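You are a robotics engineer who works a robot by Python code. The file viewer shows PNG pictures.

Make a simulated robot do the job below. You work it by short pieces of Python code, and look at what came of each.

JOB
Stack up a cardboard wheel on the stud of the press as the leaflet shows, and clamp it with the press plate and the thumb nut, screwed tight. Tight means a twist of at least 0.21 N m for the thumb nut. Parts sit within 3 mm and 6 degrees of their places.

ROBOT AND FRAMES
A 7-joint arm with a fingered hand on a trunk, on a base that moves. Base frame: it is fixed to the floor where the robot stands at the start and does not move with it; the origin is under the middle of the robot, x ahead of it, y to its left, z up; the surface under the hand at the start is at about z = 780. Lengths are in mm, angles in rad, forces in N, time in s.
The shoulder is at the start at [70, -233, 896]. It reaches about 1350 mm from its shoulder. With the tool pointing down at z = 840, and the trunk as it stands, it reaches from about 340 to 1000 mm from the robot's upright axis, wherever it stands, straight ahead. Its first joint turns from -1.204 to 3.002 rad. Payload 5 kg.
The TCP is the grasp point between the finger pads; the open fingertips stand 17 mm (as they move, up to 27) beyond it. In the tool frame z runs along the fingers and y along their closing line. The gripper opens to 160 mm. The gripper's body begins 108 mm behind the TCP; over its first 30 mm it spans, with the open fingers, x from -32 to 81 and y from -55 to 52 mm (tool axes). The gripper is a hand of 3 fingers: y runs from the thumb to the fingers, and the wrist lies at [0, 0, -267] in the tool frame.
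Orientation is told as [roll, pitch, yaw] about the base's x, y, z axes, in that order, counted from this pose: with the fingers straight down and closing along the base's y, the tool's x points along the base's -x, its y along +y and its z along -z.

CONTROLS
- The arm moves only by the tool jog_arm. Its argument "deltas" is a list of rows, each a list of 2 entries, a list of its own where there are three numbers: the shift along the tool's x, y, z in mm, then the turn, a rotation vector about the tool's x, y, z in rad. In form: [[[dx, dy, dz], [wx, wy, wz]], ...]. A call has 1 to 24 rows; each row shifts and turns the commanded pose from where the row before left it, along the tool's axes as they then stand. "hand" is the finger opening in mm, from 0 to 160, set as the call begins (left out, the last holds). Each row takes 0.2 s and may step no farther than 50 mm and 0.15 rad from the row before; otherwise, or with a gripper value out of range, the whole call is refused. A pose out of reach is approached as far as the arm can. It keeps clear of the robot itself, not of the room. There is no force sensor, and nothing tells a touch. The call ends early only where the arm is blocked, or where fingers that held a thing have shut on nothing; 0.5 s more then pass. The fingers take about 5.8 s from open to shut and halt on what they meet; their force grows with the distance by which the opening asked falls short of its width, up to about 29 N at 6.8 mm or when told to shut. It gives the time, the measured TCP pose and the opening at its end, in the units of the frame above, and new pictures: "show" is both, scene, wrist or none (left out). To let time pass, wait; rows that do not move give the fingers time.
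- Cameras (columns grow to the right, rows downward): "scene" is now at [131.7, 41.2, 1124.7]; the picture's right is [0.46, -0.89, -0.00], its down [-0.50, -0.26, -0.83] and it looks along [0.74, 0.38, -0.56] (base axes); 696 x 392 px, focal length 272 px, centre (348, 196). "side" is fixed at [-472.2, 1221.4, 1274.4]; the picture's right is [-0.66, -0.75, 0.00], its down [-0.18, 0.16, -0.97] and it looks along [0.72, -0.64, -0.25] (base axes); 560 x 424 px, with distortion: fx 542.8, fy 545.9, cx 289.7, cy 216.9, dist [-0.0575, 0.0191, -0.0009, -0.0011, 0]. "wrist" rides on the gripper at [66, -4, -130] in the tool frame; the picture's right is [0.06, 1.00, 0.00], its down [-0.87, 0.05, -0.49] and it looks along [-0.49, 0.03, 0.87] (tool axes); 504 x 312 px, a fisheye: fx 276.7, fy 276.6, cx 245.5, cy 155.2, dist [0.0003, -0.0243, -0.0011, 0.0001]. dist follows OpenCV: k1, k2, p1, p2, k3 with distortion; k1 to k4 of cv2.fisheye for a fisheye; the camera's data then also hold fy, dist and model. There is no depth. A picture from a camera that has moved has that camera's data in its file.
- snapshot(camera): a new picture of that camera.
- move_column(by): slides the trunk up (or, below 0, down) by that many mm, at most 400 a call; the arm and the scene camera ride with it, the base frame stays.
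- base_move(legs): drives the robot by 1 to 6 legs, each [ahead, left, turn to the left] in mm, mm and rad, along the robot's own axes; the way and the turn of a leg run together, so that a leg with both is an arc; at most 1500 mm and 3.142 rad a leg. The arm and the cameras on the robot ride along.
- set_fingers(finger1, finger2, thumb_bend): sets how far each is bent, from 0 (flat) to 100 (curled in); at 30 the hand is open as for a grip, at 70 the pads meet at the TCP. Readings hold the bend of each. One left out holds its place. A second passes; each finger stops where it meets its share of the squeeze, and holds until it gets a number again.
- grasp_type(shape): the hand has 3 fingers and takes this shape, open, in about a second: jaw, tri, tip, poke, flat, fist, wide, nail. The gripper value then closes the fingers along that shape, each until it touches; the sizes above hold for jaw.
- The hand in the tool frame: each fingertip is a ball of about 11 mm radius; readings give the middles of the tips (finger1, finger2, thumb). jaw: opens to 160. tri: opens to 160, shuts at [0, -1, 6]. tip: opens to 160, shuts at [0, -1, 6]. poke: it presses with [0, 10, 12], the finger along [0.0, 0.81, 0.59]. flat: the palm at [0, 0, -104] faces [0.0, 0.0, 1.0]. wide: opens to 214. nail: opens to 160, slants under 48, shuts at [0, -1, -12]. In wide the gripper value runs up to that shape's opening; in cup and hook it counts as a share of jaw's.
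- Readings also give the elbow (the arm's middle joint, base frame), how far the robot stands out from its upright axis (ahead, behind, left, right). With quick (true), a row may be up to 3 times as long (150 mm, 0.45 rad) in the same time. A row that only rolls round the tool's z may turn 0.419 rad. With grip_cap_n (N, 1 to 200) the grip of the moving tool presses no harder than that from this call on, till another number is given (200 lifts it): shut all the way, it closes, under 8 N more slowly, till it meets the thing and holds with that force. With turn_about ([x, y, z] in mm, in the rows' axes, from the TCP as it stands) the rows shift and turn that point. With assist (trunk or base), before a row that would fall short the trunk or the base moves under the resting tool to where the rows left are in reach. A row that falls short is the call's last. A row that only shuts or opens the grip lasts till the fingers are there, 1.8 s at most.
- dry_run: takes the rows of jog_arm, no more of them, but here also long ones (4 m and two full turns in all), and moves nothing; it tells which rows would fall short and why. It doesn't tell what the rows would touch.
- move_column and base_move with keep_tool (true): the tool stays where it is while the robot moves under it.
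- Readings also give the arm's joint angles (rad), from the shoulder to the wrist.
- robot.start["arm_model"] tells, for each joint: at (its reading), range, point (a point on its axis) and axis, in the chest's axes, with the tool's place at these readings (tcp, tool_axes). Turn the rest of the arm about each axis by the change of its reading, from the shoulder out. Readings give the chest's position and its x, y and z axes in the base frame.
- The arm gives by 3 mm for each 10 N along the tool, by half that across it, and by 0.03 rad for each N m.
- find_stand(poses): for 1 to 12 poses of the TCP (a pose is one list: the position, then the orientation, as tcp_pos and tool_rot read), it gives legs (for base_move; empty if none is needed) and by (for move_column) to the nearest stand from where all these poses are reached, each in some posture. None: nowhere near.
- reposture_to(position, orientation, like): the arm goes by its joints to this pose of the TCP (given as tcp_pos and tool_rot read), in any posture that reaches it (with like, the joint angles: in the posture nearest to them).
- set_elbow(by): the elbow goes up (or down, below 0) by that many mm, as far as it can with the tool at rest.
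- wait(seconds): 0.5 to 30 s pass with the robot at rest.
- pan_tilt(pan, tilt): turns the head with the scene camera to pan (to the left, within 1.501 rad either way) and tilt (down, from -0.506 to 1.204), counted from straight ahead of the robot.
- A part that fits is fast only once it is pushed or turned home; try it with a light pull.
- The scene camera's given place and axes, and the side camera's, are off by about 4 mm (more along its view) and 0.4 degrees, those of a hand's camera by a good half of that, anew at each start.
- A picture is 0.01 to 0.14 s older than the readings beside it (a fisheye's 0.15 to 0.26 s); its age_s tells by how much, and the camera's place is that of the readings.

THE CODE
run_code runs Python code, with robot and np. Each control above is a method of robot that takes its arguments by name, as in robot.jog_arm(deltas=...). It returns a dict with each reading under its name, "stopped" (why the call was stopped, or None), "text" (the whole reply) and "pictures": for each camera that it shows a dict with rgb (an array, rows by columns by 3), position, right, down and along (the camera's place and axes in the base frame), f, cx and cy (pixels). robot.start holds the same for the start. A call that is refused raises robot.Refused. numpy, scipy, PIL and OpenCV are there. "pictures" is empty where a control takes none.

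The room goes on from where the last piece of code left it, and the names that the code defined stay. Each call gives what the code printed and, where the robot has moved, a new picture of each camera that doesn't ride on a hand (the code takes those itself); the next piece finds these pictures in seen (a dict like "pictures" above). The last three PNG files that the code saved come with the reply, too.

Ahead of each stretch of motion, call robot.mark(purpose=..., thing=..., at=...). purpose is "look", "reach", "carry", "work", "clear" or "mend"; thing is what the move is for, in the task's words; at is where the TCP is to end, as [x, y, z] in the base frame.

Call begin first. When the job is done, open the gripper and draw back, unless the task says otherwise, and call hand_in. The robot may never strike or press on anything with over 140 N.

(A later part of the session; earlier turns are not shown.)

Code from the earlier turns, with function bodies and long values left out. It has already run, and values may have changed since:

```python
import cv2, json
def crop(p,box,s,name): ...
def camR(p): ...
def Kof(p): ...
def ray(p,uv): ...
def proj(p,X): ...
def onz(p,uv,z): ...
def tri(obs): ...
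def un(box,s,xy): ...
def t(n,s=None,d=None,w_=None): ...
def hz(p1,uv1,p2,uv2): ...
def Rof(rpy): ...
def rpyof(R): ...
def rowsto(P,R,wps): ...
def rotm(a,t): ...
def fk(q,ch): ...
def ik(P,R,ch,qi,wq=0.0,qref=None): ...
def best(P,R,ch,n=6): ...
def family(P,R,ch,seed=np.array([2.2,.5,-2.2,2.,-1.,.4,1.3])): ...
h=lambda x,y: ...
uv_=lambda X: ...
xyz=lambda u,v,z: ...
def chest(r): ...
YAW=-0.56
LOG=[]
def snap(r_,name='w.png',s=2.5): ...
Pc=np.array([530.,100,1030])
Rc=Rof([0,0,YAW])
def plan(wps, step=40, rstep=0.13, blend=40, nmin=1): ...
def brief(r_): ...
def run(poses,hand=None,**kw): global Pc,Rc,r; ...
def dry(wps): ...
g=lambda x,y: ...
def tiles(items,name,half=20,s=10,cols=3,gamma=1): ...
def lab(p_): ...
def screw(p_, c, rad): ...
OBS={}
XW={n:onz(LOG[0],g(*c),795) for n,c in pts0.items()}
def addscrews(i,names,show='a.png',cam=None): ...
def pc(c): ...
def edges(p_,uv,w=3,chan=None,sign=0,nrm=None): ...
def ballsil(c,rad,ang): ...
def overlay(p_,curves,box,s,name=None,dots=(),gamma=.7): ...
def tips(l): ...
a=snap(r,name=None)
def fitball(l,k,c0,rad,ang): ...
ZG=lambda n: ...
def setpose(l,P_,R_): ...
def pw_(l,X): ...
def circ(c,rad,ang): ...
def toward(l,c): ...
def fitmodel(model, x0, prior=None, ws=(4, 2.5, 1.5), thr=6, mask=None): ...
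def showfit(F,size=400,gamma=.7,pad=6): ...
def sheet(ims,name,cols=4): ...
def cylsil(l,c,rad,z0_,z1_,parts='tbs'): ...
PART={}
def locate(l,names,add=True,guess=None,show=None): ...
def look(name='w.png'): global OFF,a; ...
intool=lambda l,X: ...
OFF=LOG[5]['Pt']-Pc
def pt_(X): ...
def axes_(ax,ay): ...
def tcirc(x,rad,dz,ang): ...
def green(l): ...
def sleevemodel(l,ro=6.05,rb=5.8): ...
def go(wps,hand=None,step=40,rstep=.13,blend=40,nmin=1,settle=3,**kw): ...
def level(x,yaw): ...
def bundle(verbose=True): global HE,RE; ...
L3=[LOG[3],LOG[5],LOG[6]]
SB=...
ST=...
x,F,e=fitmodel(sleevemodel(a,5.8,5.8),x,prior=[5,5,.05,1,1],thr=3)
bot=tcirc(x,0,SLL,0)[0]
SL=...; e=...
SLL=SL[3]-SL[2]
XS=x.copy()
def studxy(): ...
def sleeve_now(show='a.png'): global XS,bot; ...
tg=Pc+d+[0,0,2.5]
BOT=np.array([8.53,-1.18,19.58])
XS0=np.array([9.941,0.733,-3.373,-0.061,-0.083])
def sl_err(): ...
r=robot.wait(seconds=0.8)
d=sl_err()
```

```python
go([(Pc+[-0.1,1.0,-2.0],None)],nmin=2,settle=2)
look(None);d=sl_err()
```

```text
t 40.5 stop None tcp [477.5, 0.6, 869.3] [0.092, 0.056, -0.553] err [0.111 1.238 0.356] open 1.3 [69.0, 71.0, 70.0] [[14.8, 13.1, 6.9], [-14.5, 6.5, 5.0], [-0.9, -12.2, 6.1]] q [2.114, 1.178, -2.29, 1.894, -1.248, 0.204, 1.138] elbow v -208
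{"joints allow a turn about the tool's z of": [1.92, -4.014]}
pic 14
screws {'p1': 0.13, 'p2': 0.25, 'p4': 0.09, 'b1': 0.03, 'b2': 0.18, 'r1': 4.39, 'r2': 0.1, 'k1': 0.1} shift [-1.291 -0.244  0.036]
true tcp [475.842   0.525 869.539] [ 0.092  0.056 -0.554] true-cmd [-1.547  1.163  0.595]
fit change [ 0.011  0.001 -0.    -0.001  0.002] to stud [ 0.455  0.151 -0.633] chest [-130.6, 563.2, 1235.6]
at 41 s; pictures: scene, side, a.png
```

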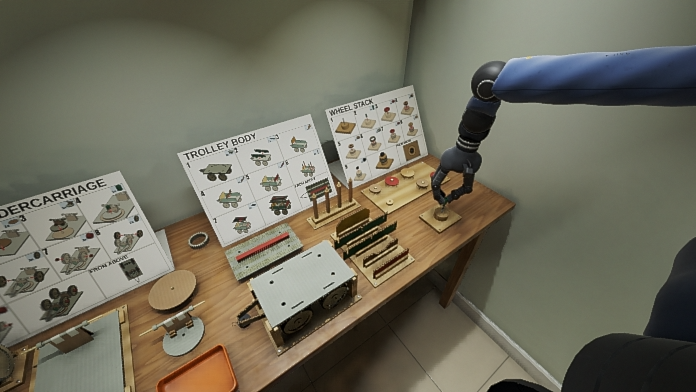

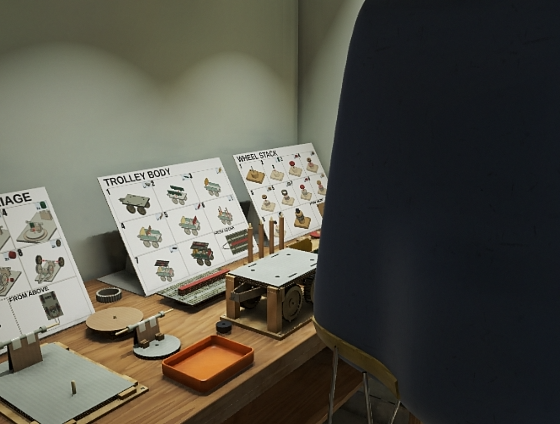

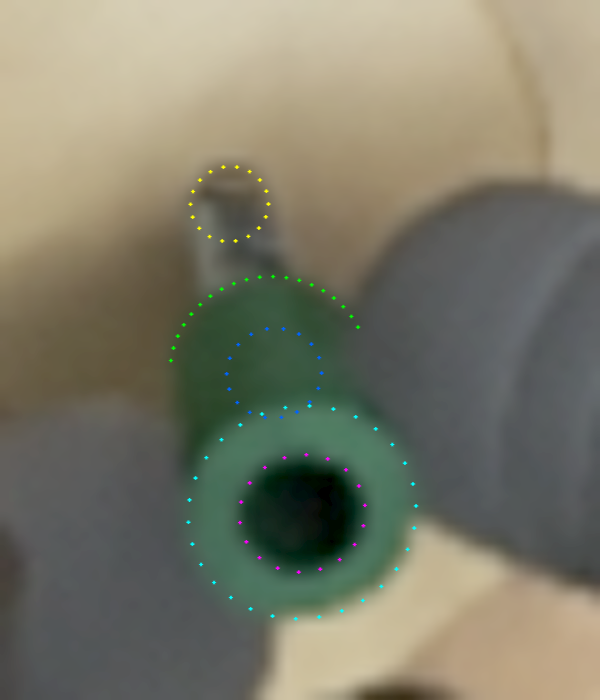

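```python
robot.mark(purpose='carry',thing='the green sleeve',at=[476.3,0.7,830])
run([(Pc+v_,Rc) for v_ in ([.35,.1,-.4],[.35,.1,-1.5],[.35,.1,-2.6],[.35,.1,-3.7],[.35,.1,-3.7],[.35,.1,-3.7])])
look(None);d=sl_err()
```

```text
t 41.8 stop None tcp [477.5, -0.3, 864.8] [0.092, 0.056, -0.553] err [-0.239  0.238 -0.444] open 1.3 [69.0, 71.0, 70.0] [[14.8, 13.1, 6.9], [-14.5, 6.5, 5.0], [-0.9, -12.2, 6.1]] q [2.107, 1.178, -2.29, 1.89, -1.244, 0.202, 1.138] elbow v -209
{"joints allow a turn about the tool's z of": [1.92, -4.014]}
pic 15
screws {'p1': 0.11, 'p2': 0.28, 'p4': 0.05, 'b1': 0.04, 'b2': 0.15, 'r1': 4.1, 'r2': 0.11, 'k1': 0.08} shift [-0.71   0.07   0.037]
true tcp [476.948   0.454 865.905] [ 0.092  0.055 -0.554] true-cmd [-0.791  0.992  0.661]
fit change [-0.042 -0.132 -0.     0.008  0.008] to stud [-0.659  0.224  3.005] chest [-130.6, 563.2, 1235.6]
at 42 s; pictures: scene, side, a.png
```

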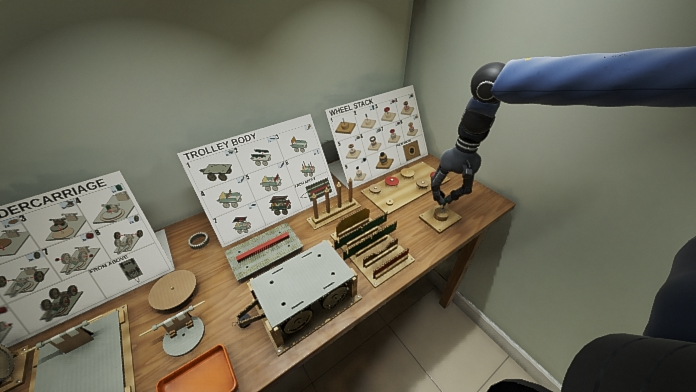

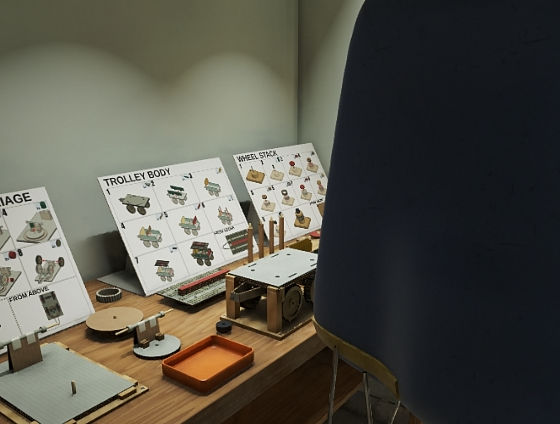

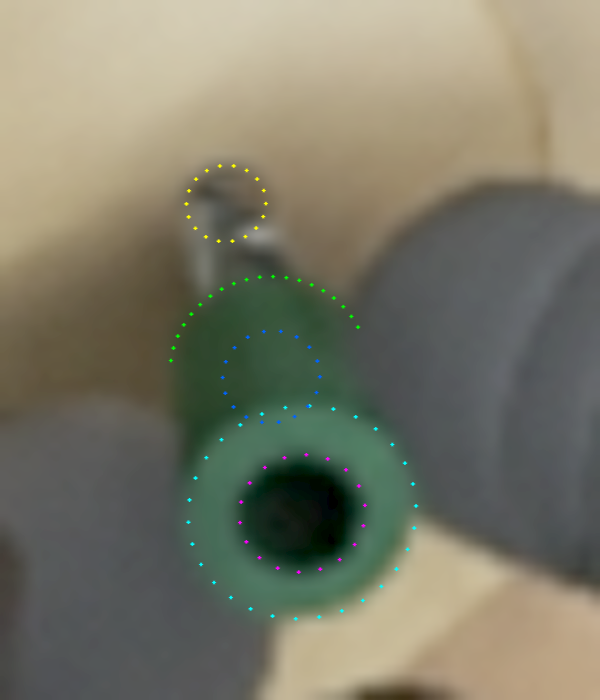

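```python
go([(Pc+[-.3,0,-16],None)],step=5,settle=2)
look(None);d=sl_err()
xx,F,e=fitmodel(sleevemodel(a,5.8,5.8),XS0,prior=[5,5,.005,1,1],thr=3,ws=(3,2,1.5))
if OFF[2]<2 and np.abs(xx-XS0)[:2].max()<1:
    go([(Pc+[d[0]*.5,d[1]*.5,830.8-a['Pt'][2]],None)],step=6,settle=2)
    look();d=sl_err()
```

```text
t 43.4 stop None tcp [476.4, 0.7, 849.4] [0.092, 0.056, -0.555] err [-1.039  1.238  0.156] open 1.4 [69.0, 71.0, 70.0] [[14.8, 13.1, 6.9], [-14.5, 6.5, 5.0], [-0.9, -12.2, 6.1]] q [2.035, 1.19, -2.229, 1.883, -1.25, 0.175, 1.129] elbow v -211
{"joints allow a turn about the tool's z of": [1.92, -4.014]}
pic 16
screws {'p1': 0.05, 'p2': 0.21, 'p3': 0.2, 'p4': 0.21, 'b1': 0.09, 'b2': 0.43, 'r1': 4.09, 'r2': 0.07, 'k1': 0.27} shift [-0.971 -0.802 -0.438]
true tcp [475.829   0.065 848.951] [ 0.093  0.056 -0.554] true-cmd [-1.61   0.603 -0.293]
fit change [-0.351  0.359 -0.     0.022 -0.009] to stud [ 0.471  0.594 19.949] chest [-130.6, 563.3, 1235.7]
t 44.9 stop None tcp [476.1, -0.6, 832.0] [0.091, 0.056, -0.553] err [-1.574 -0.359  0.907] open 1.3 [69.0, 71.0, 70.0] [[14.8, 13.1, 6.9], [-14.5, 6.5, 5.0], [-0.7, -10.6, 3.6]] q [2.005, 1.189, -2.231, 1.878, -1.225, 0.157, 1.124] elbow v -209
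{"joints allow a turn about the tool's z of": [1.92, -4.014]}
pic 17
screws {'p1': 0.09, 'p2': 0.39, 'p3': 0.17, 'p4': 0.05, 'b1': 0.03, 'b2': 0.49, 'r1': 2.47, 'r2': 0.02, 'k1': 0.21} shift [ 0.125 -0.242 -0.809]
true tcp [475.971   0.036 831.989] [ 0.093  0.055 -0.553] true-cmd [-1.703  0.277  0.896]
fit change [-0.054  0.374  0.    -0.001 -0.015] to stud [ 0.321  0.646 36.92 ] chest [-130.7, 563.4, 1235.7]
at 45 s; pictures: scene, side, w.png, a.png
```

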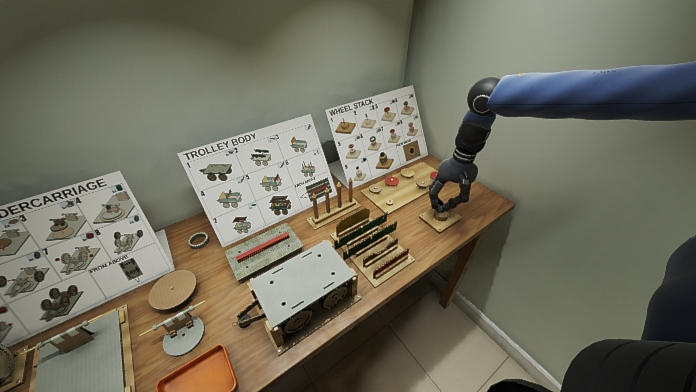

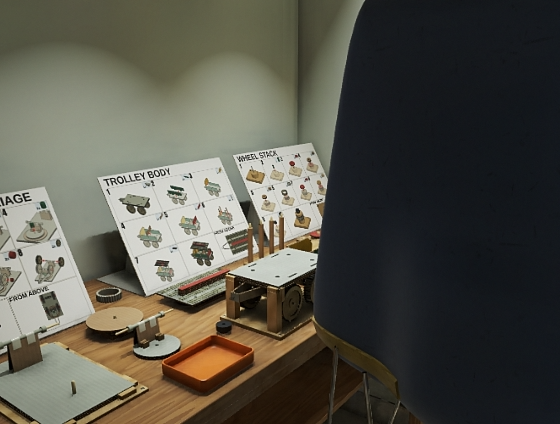

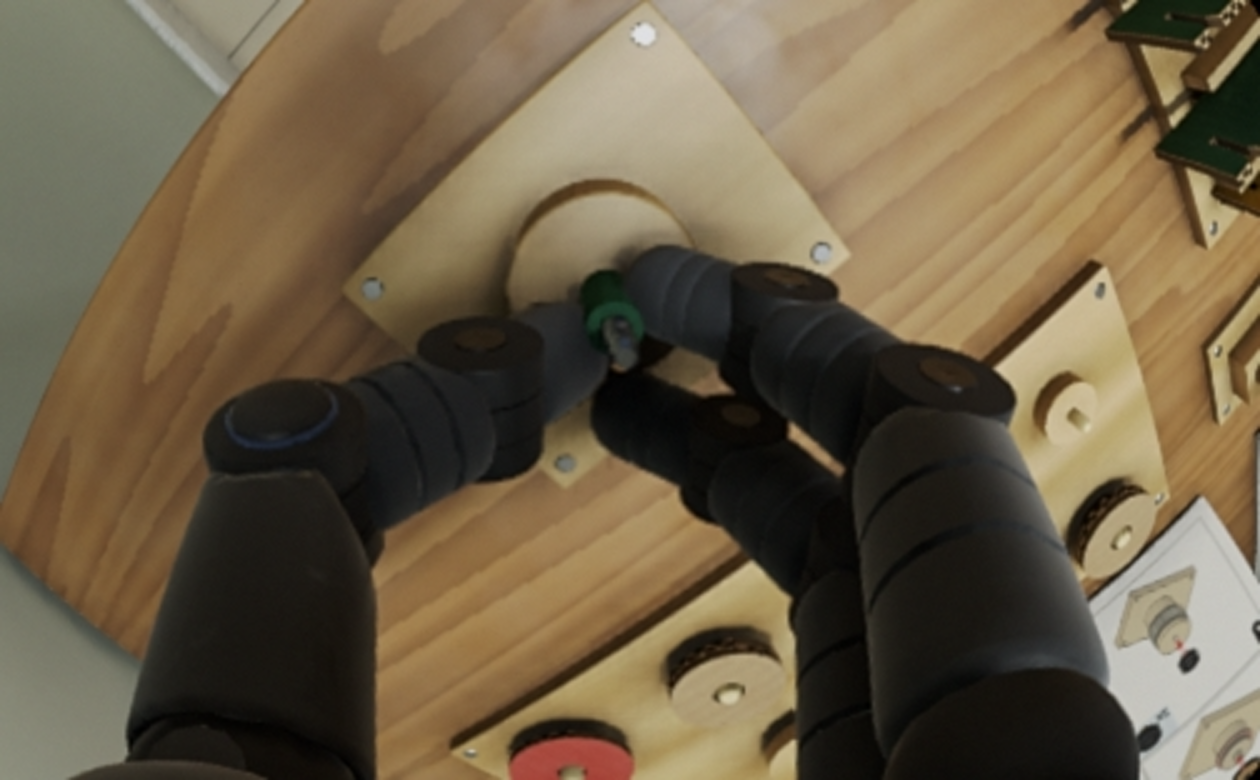

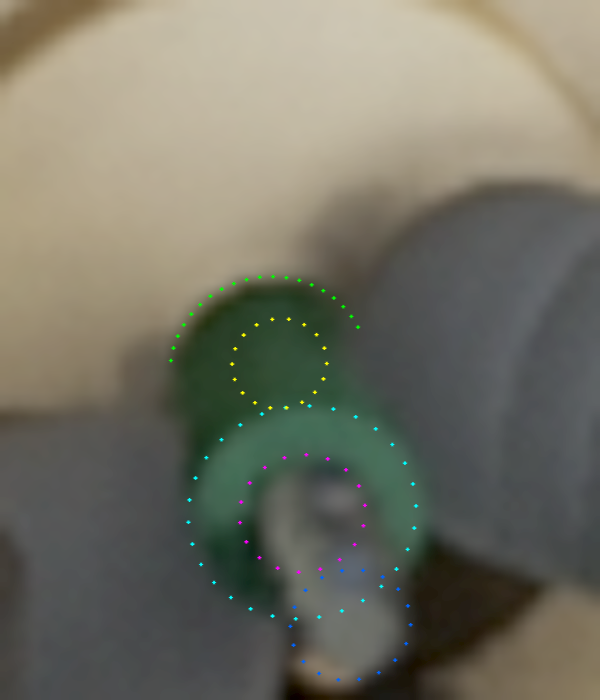

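```python
robot.mark(purpose='clear',thing='the green sleeve',at=[490,8,885])
run([(Pc+[0,0,-1],Rc)])
po=plan([(Pc+[0,0,45],None),([500,12,890],Rof([0,0,YAW]))],step=18,blend=12)
run([(Pc,Rc)]*3+po+[po[-1]]*2,hand=62)
XW_r1=XW['r1']
def look(name='w.png'):
    global a,OFF
    a=locate(snap(r,name),[n for n in XW if n!='r1']);OFF=a['Pt']-Pc;return a
look()
a['loose']=3
for k in list(OBS):
    if k[0] in (12,) or (k[1]=='r1' and k[0]>=10): del OBS[k]
bundle(False)
def notdark(l,e):
    m=cv2.erode((l['rgb'].max(2)<95).astype(np.uint8),np.ones((9,9)));m=cv2.dilate(m,np.ones((15,15)))
    e=np.clip(np.round(e).astype(int),0,[503,311]);return m[e[:,1],e[:,0]]==0
ims=[]
for n,ls in [('redA',(3,7,9)),('redB',(0,10,13)),('plate',(3,9,18)),('coreA',(3,16,17)),('coreB',(3,10,17))]:
    x,F,e=fitmodel(lambda x:[(LOG[i],pw_(LOG[i],circ(x[:3],x[3],np.arange(0,360,8.)))) for i in ls],PART[n]+[0,0,1,0],thr=4,ws=(2.5,1.5,1),mask=notdark);print(n,x,e);PART[n]=x;ims+=showfit(F,260)
x,F,e=fitmodel(lambda x:cylsil(a,x[:2],5.77,x[2],x[2]+SLL,'bs')+[(a,pw_(a,circ([x[0],x[1],x[2]+SLL],5.77,toward(a,x[:3])+np.linspace(-130,130,20))))],[*studxy(),811],prior=[.1,.1,9],ws=(2,1.5));print(x);ims+=showfit(F,260)
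sheet(ims,'a.png',4)
```

```text
t 45.4 stop None tcp [476.0, -0.9, 831.7] [0.091, 0.056, -0.555] err [-1.674 -0.659  1.607] open 1.8 [69.0, 71.0, 70.0] [[14.8, 13.1, 6.9], [-14.5, 6.5, 5.0], [-0.7, -10.6, 3.6]] q [2.004, 1.189, -2.231, 1.876, -1.225, 0.157, 1.124] elbow v -209
{"joints allow a turn about the tool's z of": [1.92, -4.014]}
t 48.7 stop None tcp [500.1, 12.3, 891.3] [0.001, 0.005, -0.559] err [0.1 0.3 1.3] open 62.4 [54.0, 55.0, 54.0] [[14.7, 42.2, 6.2], [-15.2, 41.7, 5.8], [0.1, -42.9, 5.6]] q [2.075, 1.103, -2.211, 1.888, -1.333, 0.15, 1.204] elbow v -201
{"joints allow a turn about the tool's z of": [1.745, -4.189]}
pic 18
screws {'p2': 0.09, 'p3': 0.06, 'p4': 0.02, 'b1': 0.18, 'b3': 0.1, 'b4': 0.14, 'r2': 0.12, 'k1': 0.07} shift [-0.582 -0.062  0.098]
true tcp [499.167  12.665 891.671] [-0.001  0.006 -0.559] true-cmd [-0.833  0.665  1.671]
HE [  67.865   -2.567 -131.294] rot [ 0.001  0.001 -0.002] rms 0.075 press [468.816   6.546 791.877] board z 788.87
redA [691.064  68.47  801.216  27.115] 0.13816165325732868
redB [ 649.442 -109.223  801.926   27.05 ] 0.13652240734372542
plate [709.242 -11.162 806.312  27.257] 0.11832488498782395
coreA [672.165 148.97  806.349  22.838] 0.2082507596962112
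coreB [631.133 -29.146 805.974  22.668] 0.18837004455403192
[469.045   6.632 812.792]
at 49 s; pictures: scene, side, w.png, a.png
```

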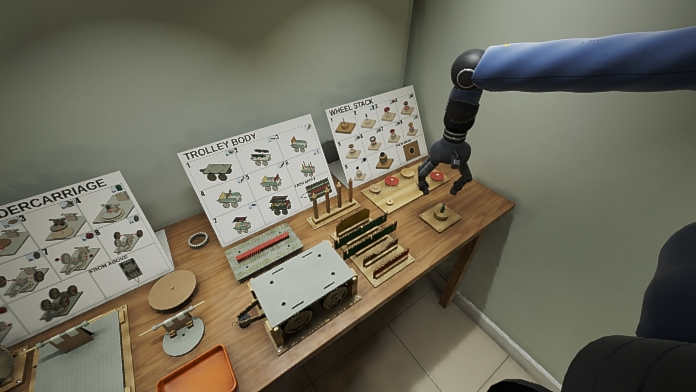

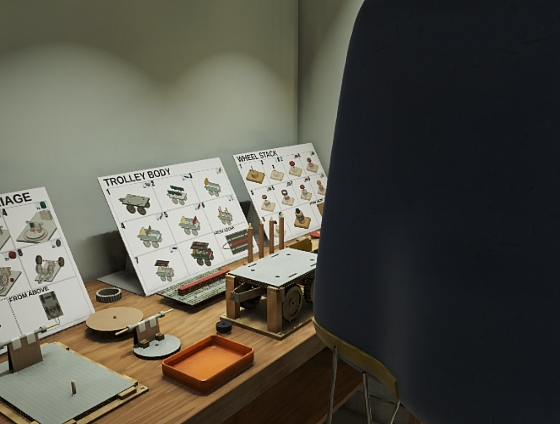

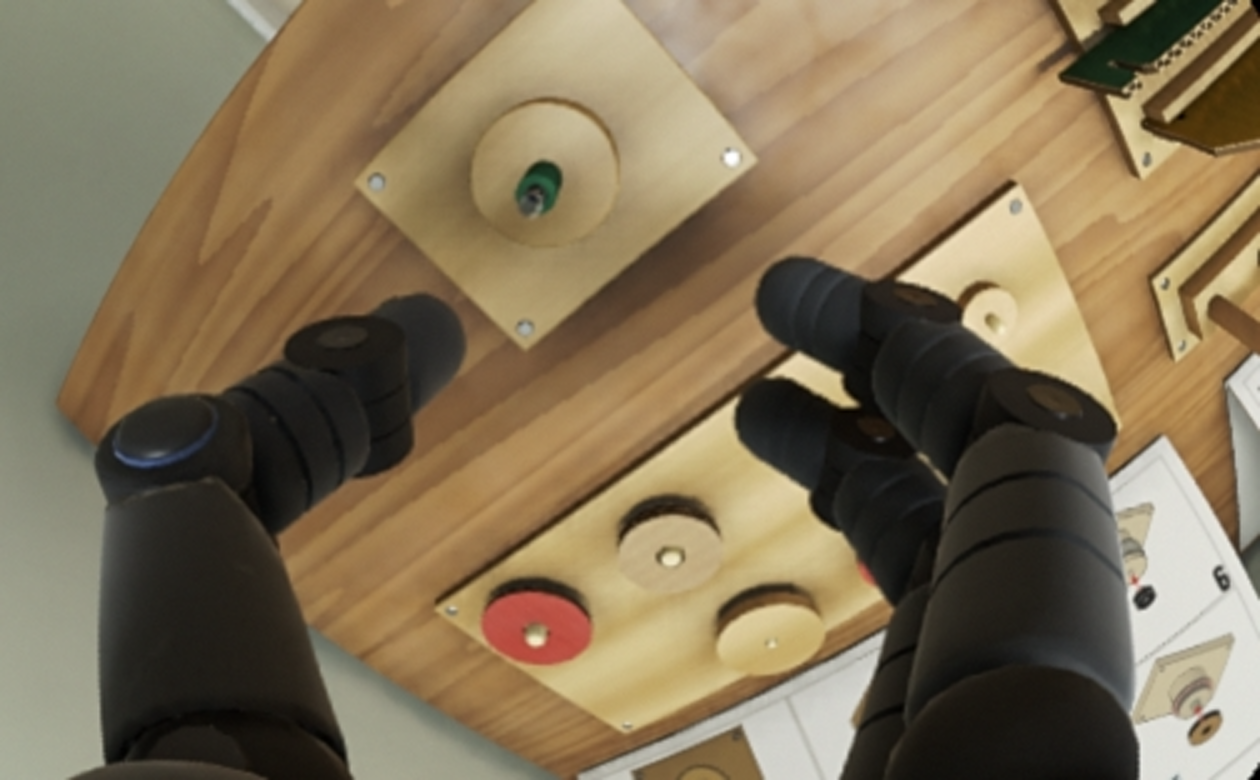

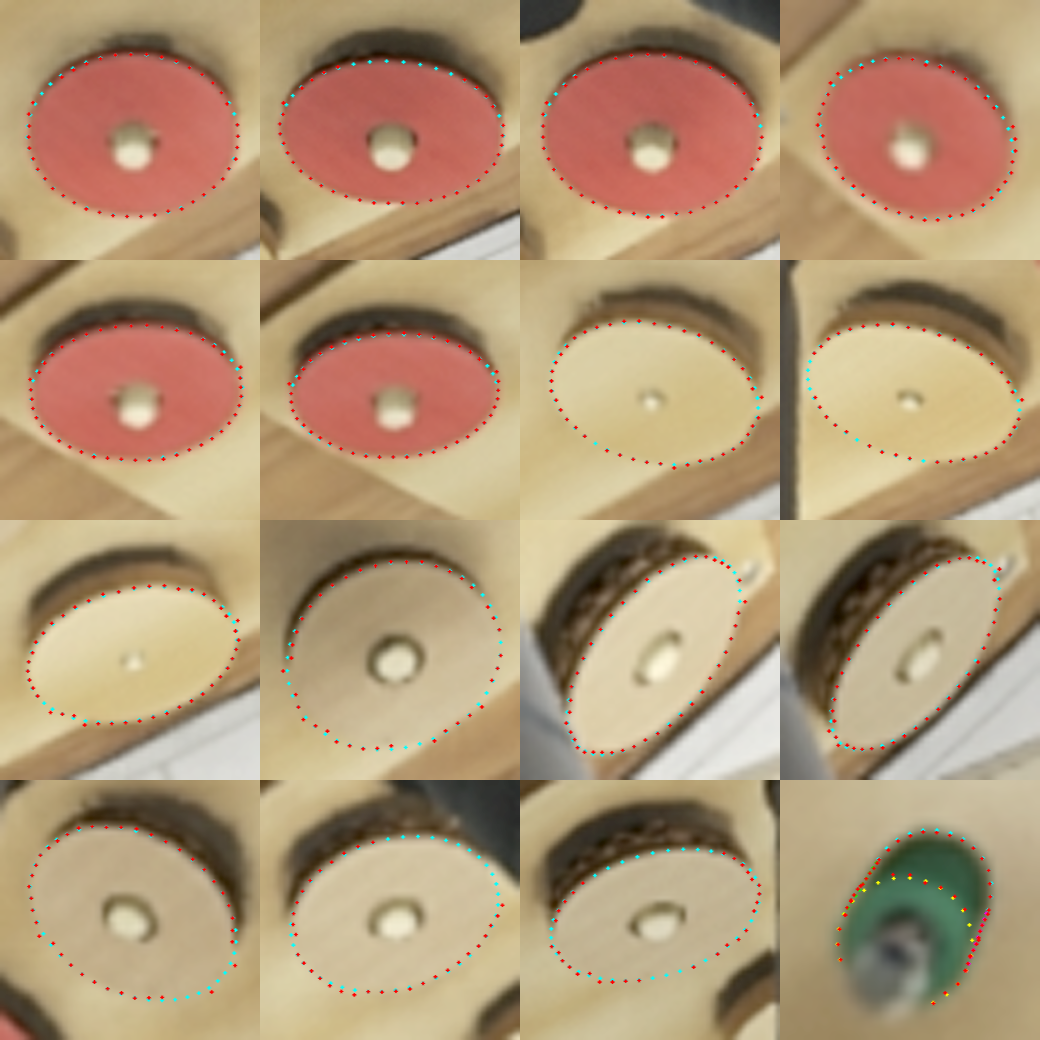

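```python
X,e=tri([(LOG[0]['cam'],g(934,342)),(LOG[10]['cam'],g(1140,438)),(LOG[18]['cam'],g(1162,436))]);print('leaflet corner',uv_(X),e)
X,e=tri([(LOG[0]['cam'],g(475,634)),(LOG[3]['cam'],g(374,735))]);print('leaflet corner',uv_(X),e)
PZ=lambda:XW['p1'][2]
ST[2],ST[3]=PZ()+19.8,PZ()+58.9
OFF0=np.array([-1.,1.1,.5])
YAW=-0.42;Rg=Rof([0,0,YAW])
tg=np.array([690.8,68.7,800.3+5.7])-Rg@[0,1.65,0]
robot.mark(purpose='reach',thing='the first red disc',at=tg.tolist())
go([(tg-OFF0+[-15,-3,70],Rg),(tg-OFF0+[0,0,26],None)],step=35,blend=30)
look()
x,F,e=fitmodel(lambda x:[(l,pw_(l,circ(x[:3],x[3],np.arange(0,360,8.)))) for l in (a,LOG[7],LOG[3])],PART['redA'],thr=4,ws=(2.5,1.5,1),mask=notdark);print(x,e,intool(a,x[:3]));sheet(showfit(F,500),'a.png',3)
```

```text
leaflet corner [759.451  62.822 784.342] [array([ 0.01, -0.18]), array([-0.37,  0.11]), array([0.38, 0.12])]
leaflet corner [ 748.772 -358.542  786.526] [array([0.24, 0.23]), array([-0.29, -0.28])]
t 51.2 stop None tcp [691.5, 68.5, 831.9] [0.0, 0.004, -0.417] err [0.373 2.407 0.4  ] open 62.4 [54.0, 55.0, 54.0] [[14.7, 42.2, 6.2], [-15.2, 41.7, 5.8], [0.1, -42.9, 5.6]] q [1.862, 0.747, -2.183, 1.442, -1.19, 0.257, 1.011] elbow v -128
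{"joints allow a turn about the tool's z of": [2.094, -4.014]}
pic 19
screws {'b2': 0.13, 'b4': 0.16, 'r2': 0.17} shift [-0.553 -0.735  0.675]
true tcp [691.109  68.26  832.656] [-0.003  0.003 -0.418] true-cmd [-0.018  2.167  1.156]
[689.861  69.202 802.526  26.906] 0.16785738803137037 [ 1.432  0.454 30.133]
at 51 s; pictures: scene, side, w.png, a.png
```

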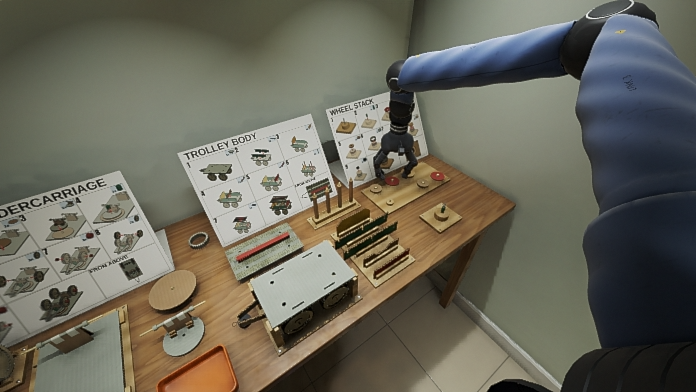

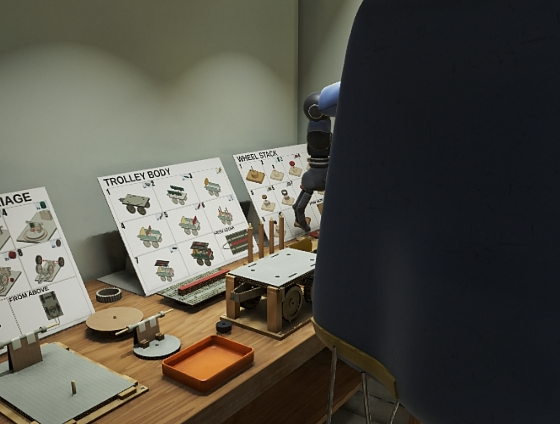

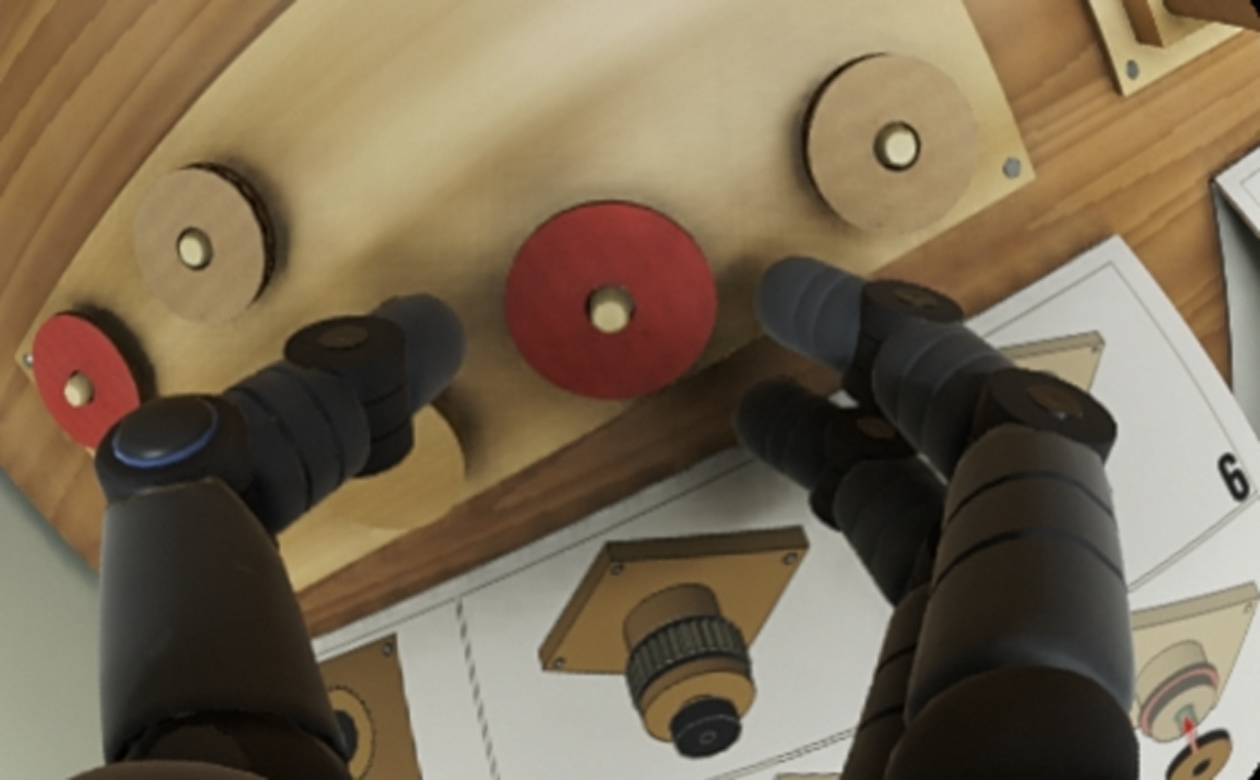

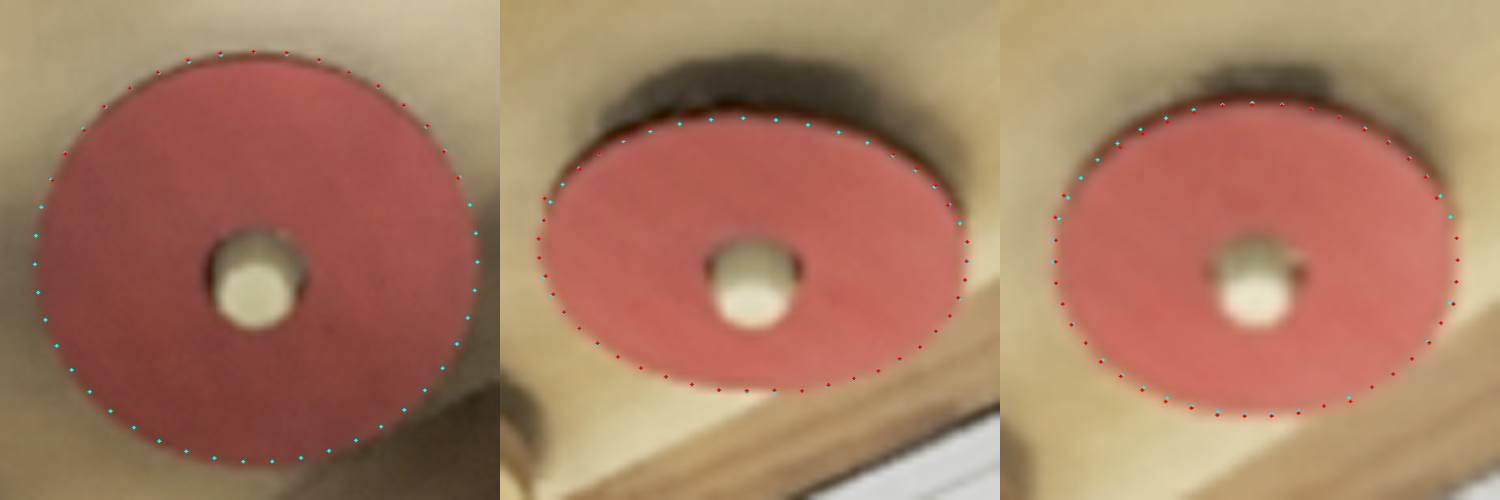

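```python
def redimg(l):
    im=(l['rgb'].astype(float)/255)**2.2+1e-3;q=np.clip((im[...,0]-im[...,1]*1.0)/(im[...,0]+im[...,1]),0,1)*255;return dict(l,rgb=np.dstack([q,q,q]))
def discm(l,x,th,rh=None):
    t_=toward(l,x[:3]);o=[(l,pw_(l,circ(x[:3],x[3],t_+np.linspace(70,290,34)))),(l,pw_(l,circ(x[:3]-[0,0,th],x[3],t_+np.linspace(-50,50,16))))]
    return o
x,F,e=fitmodel(lambda x:discm(a,x,3)+discm(LOG[7],x,3)[:1]+discm(LOG[3],x,3)[:1],PART['redA'],thr=4,ws=(2.5,1.5,1));print(x,e,intool(a,x[:3]));PART['redA']=x
tg=np.array([x[0],x[1],800.5+5.7])-Rg@[0,1.65,0]
go([(tg-(OFF0+OFF)/2,None)],step=12,settle=0)
run([(Pc,Rc)]*6,hand=0,grip_cap_n=8)
look();print(intool(a,x[:3]))
```

```text
[691.034  68.663 801.268  27.234] 0.10247859517828961 [ 0.138  0.442 31.388]
t 52.4 stop None tcp [689.1, 66.6, 808.0] [0.001, 0.003, -0.417] err [-1.771  1.076  2.628] open 62.4 [55.0, 55.0, 54.0] [[14.7, 42.2, 6.2], [-15.2, 41.7, 5.8], [0.1, -42.9, 5.6]] q [1.838, 0.745, -2.199, 1.438, -1.154, 0.244, 1.016] elbow v -126
{"joints allow a turn about the tool's z of": [2.094, -4.014]}
t 54.5 stop None tcp [689.4, 66.3, 808.2] [0.002, -0.002, -0.418] err [-1.471  0.776  2.828] open 45.0 [59.0, 58.0, 59.0] [[14.2, 33.2, 5.3], [-14.6, 33.9, 5.7], [-0.7, -35.0, 4.5]] q [1.838, 0.745, -2.199, 1.438, -1.152, 0.246, 1.014] elbow v -126
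{"joints allow a turn about the tool's z of": [2.094, -4.014]}
pic 20
screws {'b2': 0.12, 'r2': 0.14} shift [ 0.188  0.52  -0.138]
true tcp [690.277  67.197 807.776] [ 0.002 -0.    -0.417] true-cmd [-0.593  1.673  2.404]
[-0.095  1.634  6.511]
at 55 s; pictures: scene, side, w.png
```

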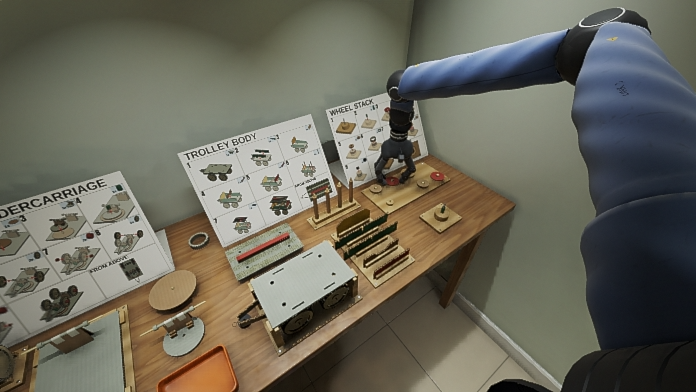

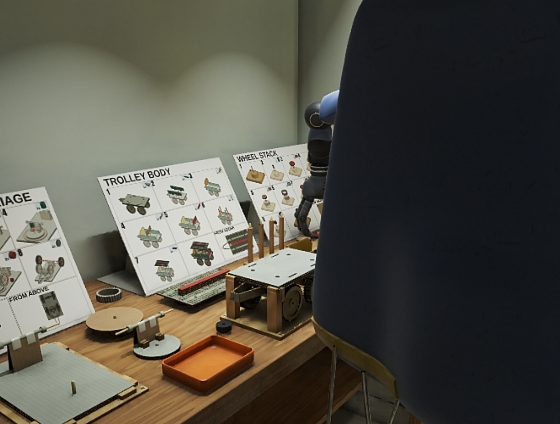

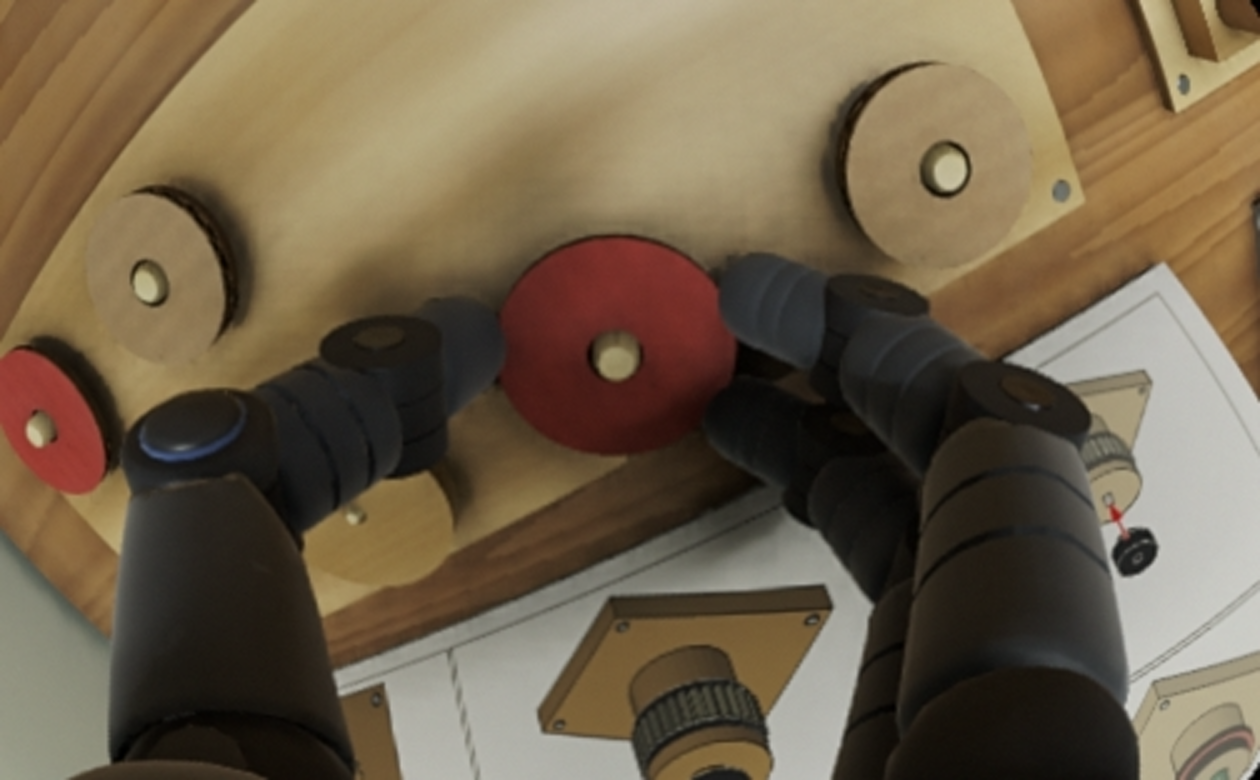

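```python
robot.mark(purpose='carry',thing='the first red disc',at=[468,5,862])
go([(Pc+[0,0,12],None),(Pc+[-3,-1,30],None)],step=7,blend=6,settle=2)
look();a['loose']=3
def heldm(l,rad,rh,th):
    def m(x):
        o=[(l,pt_(tcirc(x,rad,0,np.linspace(128,250,30)))),(l,pt_(tcirc(x,rad,th,np.linspace(-45,45,16))))]
        o+=[(l,pt_(tcirc(x,x[5],0,np.linspace(-100,100,16)))),(l,pt_(tcirc(x,x[5],0,np.linspace(110,250,10))))]
        return o
    return m
XD=np.array([0,1.6,6.5,0,0,6.2]);ims=[]
for l in LOG[20:22]:
    lr=redimg(l)
    x,F,e=fitmodel(lambda x:[(lr,pt_(tcirc(x,27.15,0,an))) for an in (np.linspace(128,250,30),np.linspace(-72,48,30),np.linspace(84,98,4))]+[(lr,pt_(tcirc(x,x[5],0,np.arange(0,360,15.))))],XD,thr=4,ws=(4,2,1.5));print(x,e);ims+=showfit(F,400)
    x,F,e=fitmodel(heldm(l,27.2,6.2,3),XD,thr=4);print(x,e);ims+=showfit(F,400)
sheet(ims,'a.png',2)
```

```text
t 56.2 stop None tcp [686.3, 65.0, 836.2] [-0.003, 0.0, -0.419] err [-1.571  0.476  0.828] open 44.5 [59.0, 58.0, 59.0] [[14.2, 33.2, 5.3], [-14.6, 33.9, 5.7], [-0.7, -35.0, 4.5]] q [1.871, 0.756, -2.187, 1.456, -1.192, 0.255, 1.012] elbow v -132
{"joints allow a turn about the tool's z of": [2.094, -4.014]}
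pic 21
screws {'b2': 0.15, 'b4': 0.04, 'r2': 0.14} shift [ 0.462  1.299 -0.179]
true tcp [687.11   66.086 836.022] [-0.003  0.001 -0.418] true-cmd [-0.76   1.562  0.65 ]
[ 0.405  1.941  4.068  0.01  -0.005  5.628] 0.18503801004426468
code19:23: RuntimeWarning: invalid value encountered in power
  im=cv2.resize(p_['rgb'][y0:y1,x0:x1],None,fx=s,fy=s,interpolation=cv2.INTER_CUBIC);im=np.ascontiguousarray((255*(im/255.)**gamma).astype(np.uint8))
code19:23: RuntimeWarning: invalid value encountered in cast
  im=cv2.resize(p_['rgb'][y0:y1,x0:x1],None,fx=s,fy=s,interpolation=cv2.INTER_CUBIC);im=np.ascontiguousarray((255*(im/255.)**gamma).astype(np.uint8))
[-0.577  1.967  5.262  0.01  -0.005  5.184] 0.1809110089232939
[-0.262  1.783  5.909 -0.009 -0.008  5.34 ] 0.11373738318925024
[-0.915  1.774  6.349  0.003 -0.012  6.197] 0.162960277109804
at 56 s; pictures: scene, side, w.png, a.png
```

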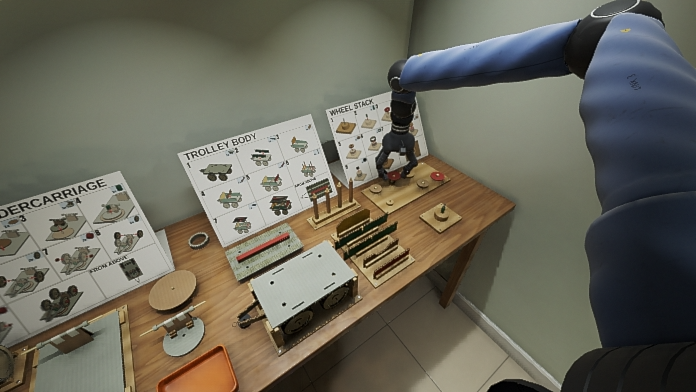

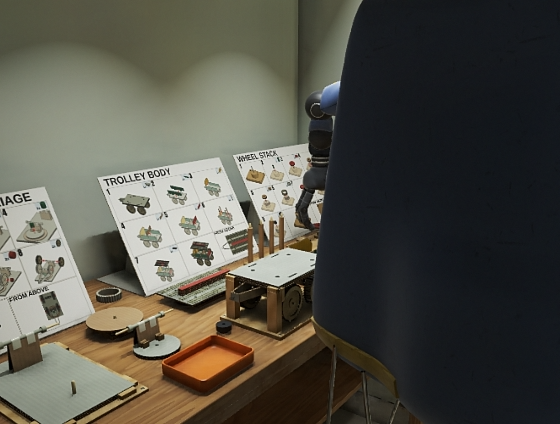

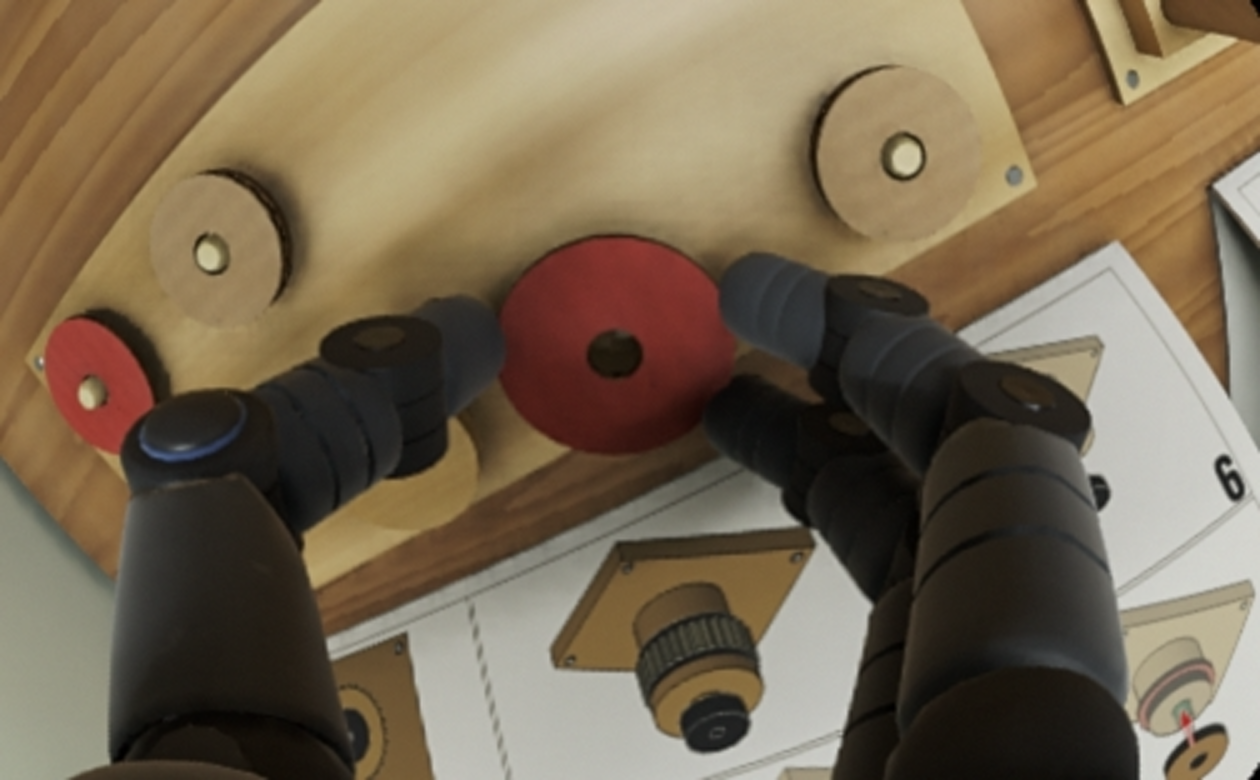

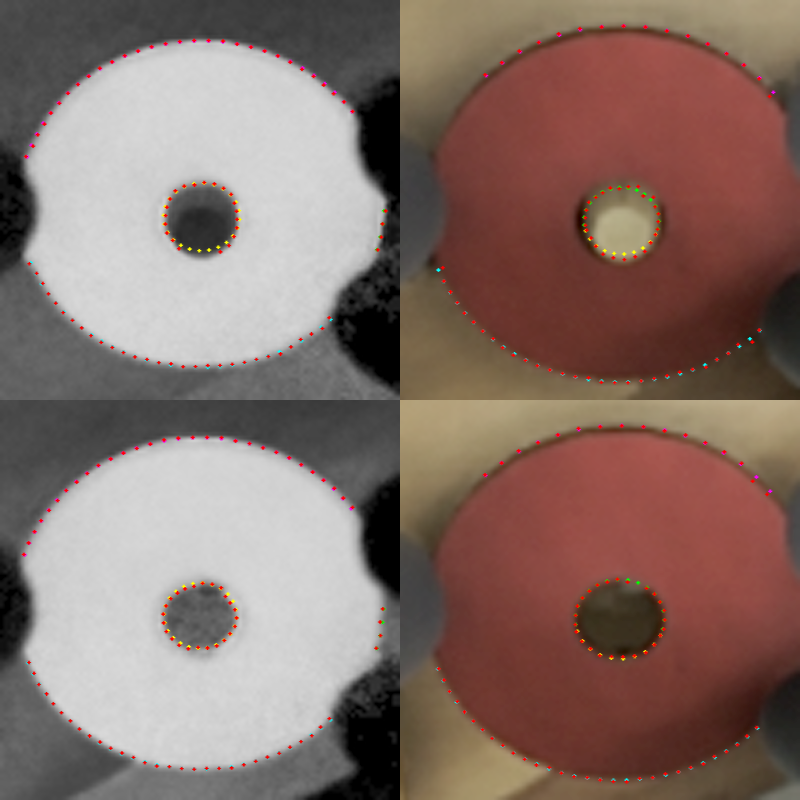

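```python
XD=np.array([-.6,1.8,6.2,0,0,6.2])
tg=np.r_[studxy(),835+2.5]-Rg@(XD[:3]+[0,0,3])-OFF0
robot.mark(purpose='carry',thing='the first red disc',at=tg.tolist())
po=plan([(Pc+[-40,-12,45],None),(tg+[0,0,40],None),(tg+[0,0,22],None)],step=35,blend=25)
po+=[(tg+[0,0,z_],Rc) for z_ in (19,15,10,5,2,0,0,0,0)]
run(po);look()
def held(rad,rh,th,X0,ztop,zs=.7):
    x,F,e=fitmodel(heldm(a,rad,rh,th),X0,thr=4,prior=[3,3,zs,.05,.05,.3],ws=(2.5,1.5,1.2));bw=a['Pt']+a['Rt']@tcirc(x,0,th,0)[0];d=np.r_[studxy(),ztop]-bw
    print('in hand',x,e,'to target',d)
    overlay(a,[f_[1] for f_ in F]+[pw_(a,circ([*studxy(),z_],r_,np.arange(0,360,20.))) for z_,r_ in ((ztop,5.8),(ST[3],2.8))],(190,85,305,195),8,'a.png',gamma=.6)
    return x,d
x,d=held(27.2,6.2,3,XD,835)
```

```text
t 60.1 stop None tcp [467.0, 6.1, 845.4] [-0.002, 0.002, -0.416] err [-1.504  1.972 -0.8  ] open 45.4 [59.0, 59.0, 59.0] [[14.2, 33.2, 5.3], [-14.8, 32.9, 5.3], [-0.7, -35.0, 4.5]] q [2.042, 1.157, -2.248, 1.943, -1.285, 0.079, 1.066] elbow v -205
{"joints allow a turn about the tool's z of": [1.92, -4.014]}
pic 22
screws {'p1': 0.23, 'p3': 0.53, 'p4': 0.25, 'b1': 0.05, 'r2': 0.12, 'k1': 0.06} shift [ 0.369  0.303 -0.026]
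true tcp [467.549   6.179 845.991] [-0.003  0.002 -0.416] true-cmd [-0.955  2.052 -0.209]
in hand [-2.631  1.815  8.865 -0.003 -0.02   6.405] 0.1282103695902971 to target [-1.849 -0.068  0.884]
at 60 s; pictures: scene, side, w.png, a.png
```

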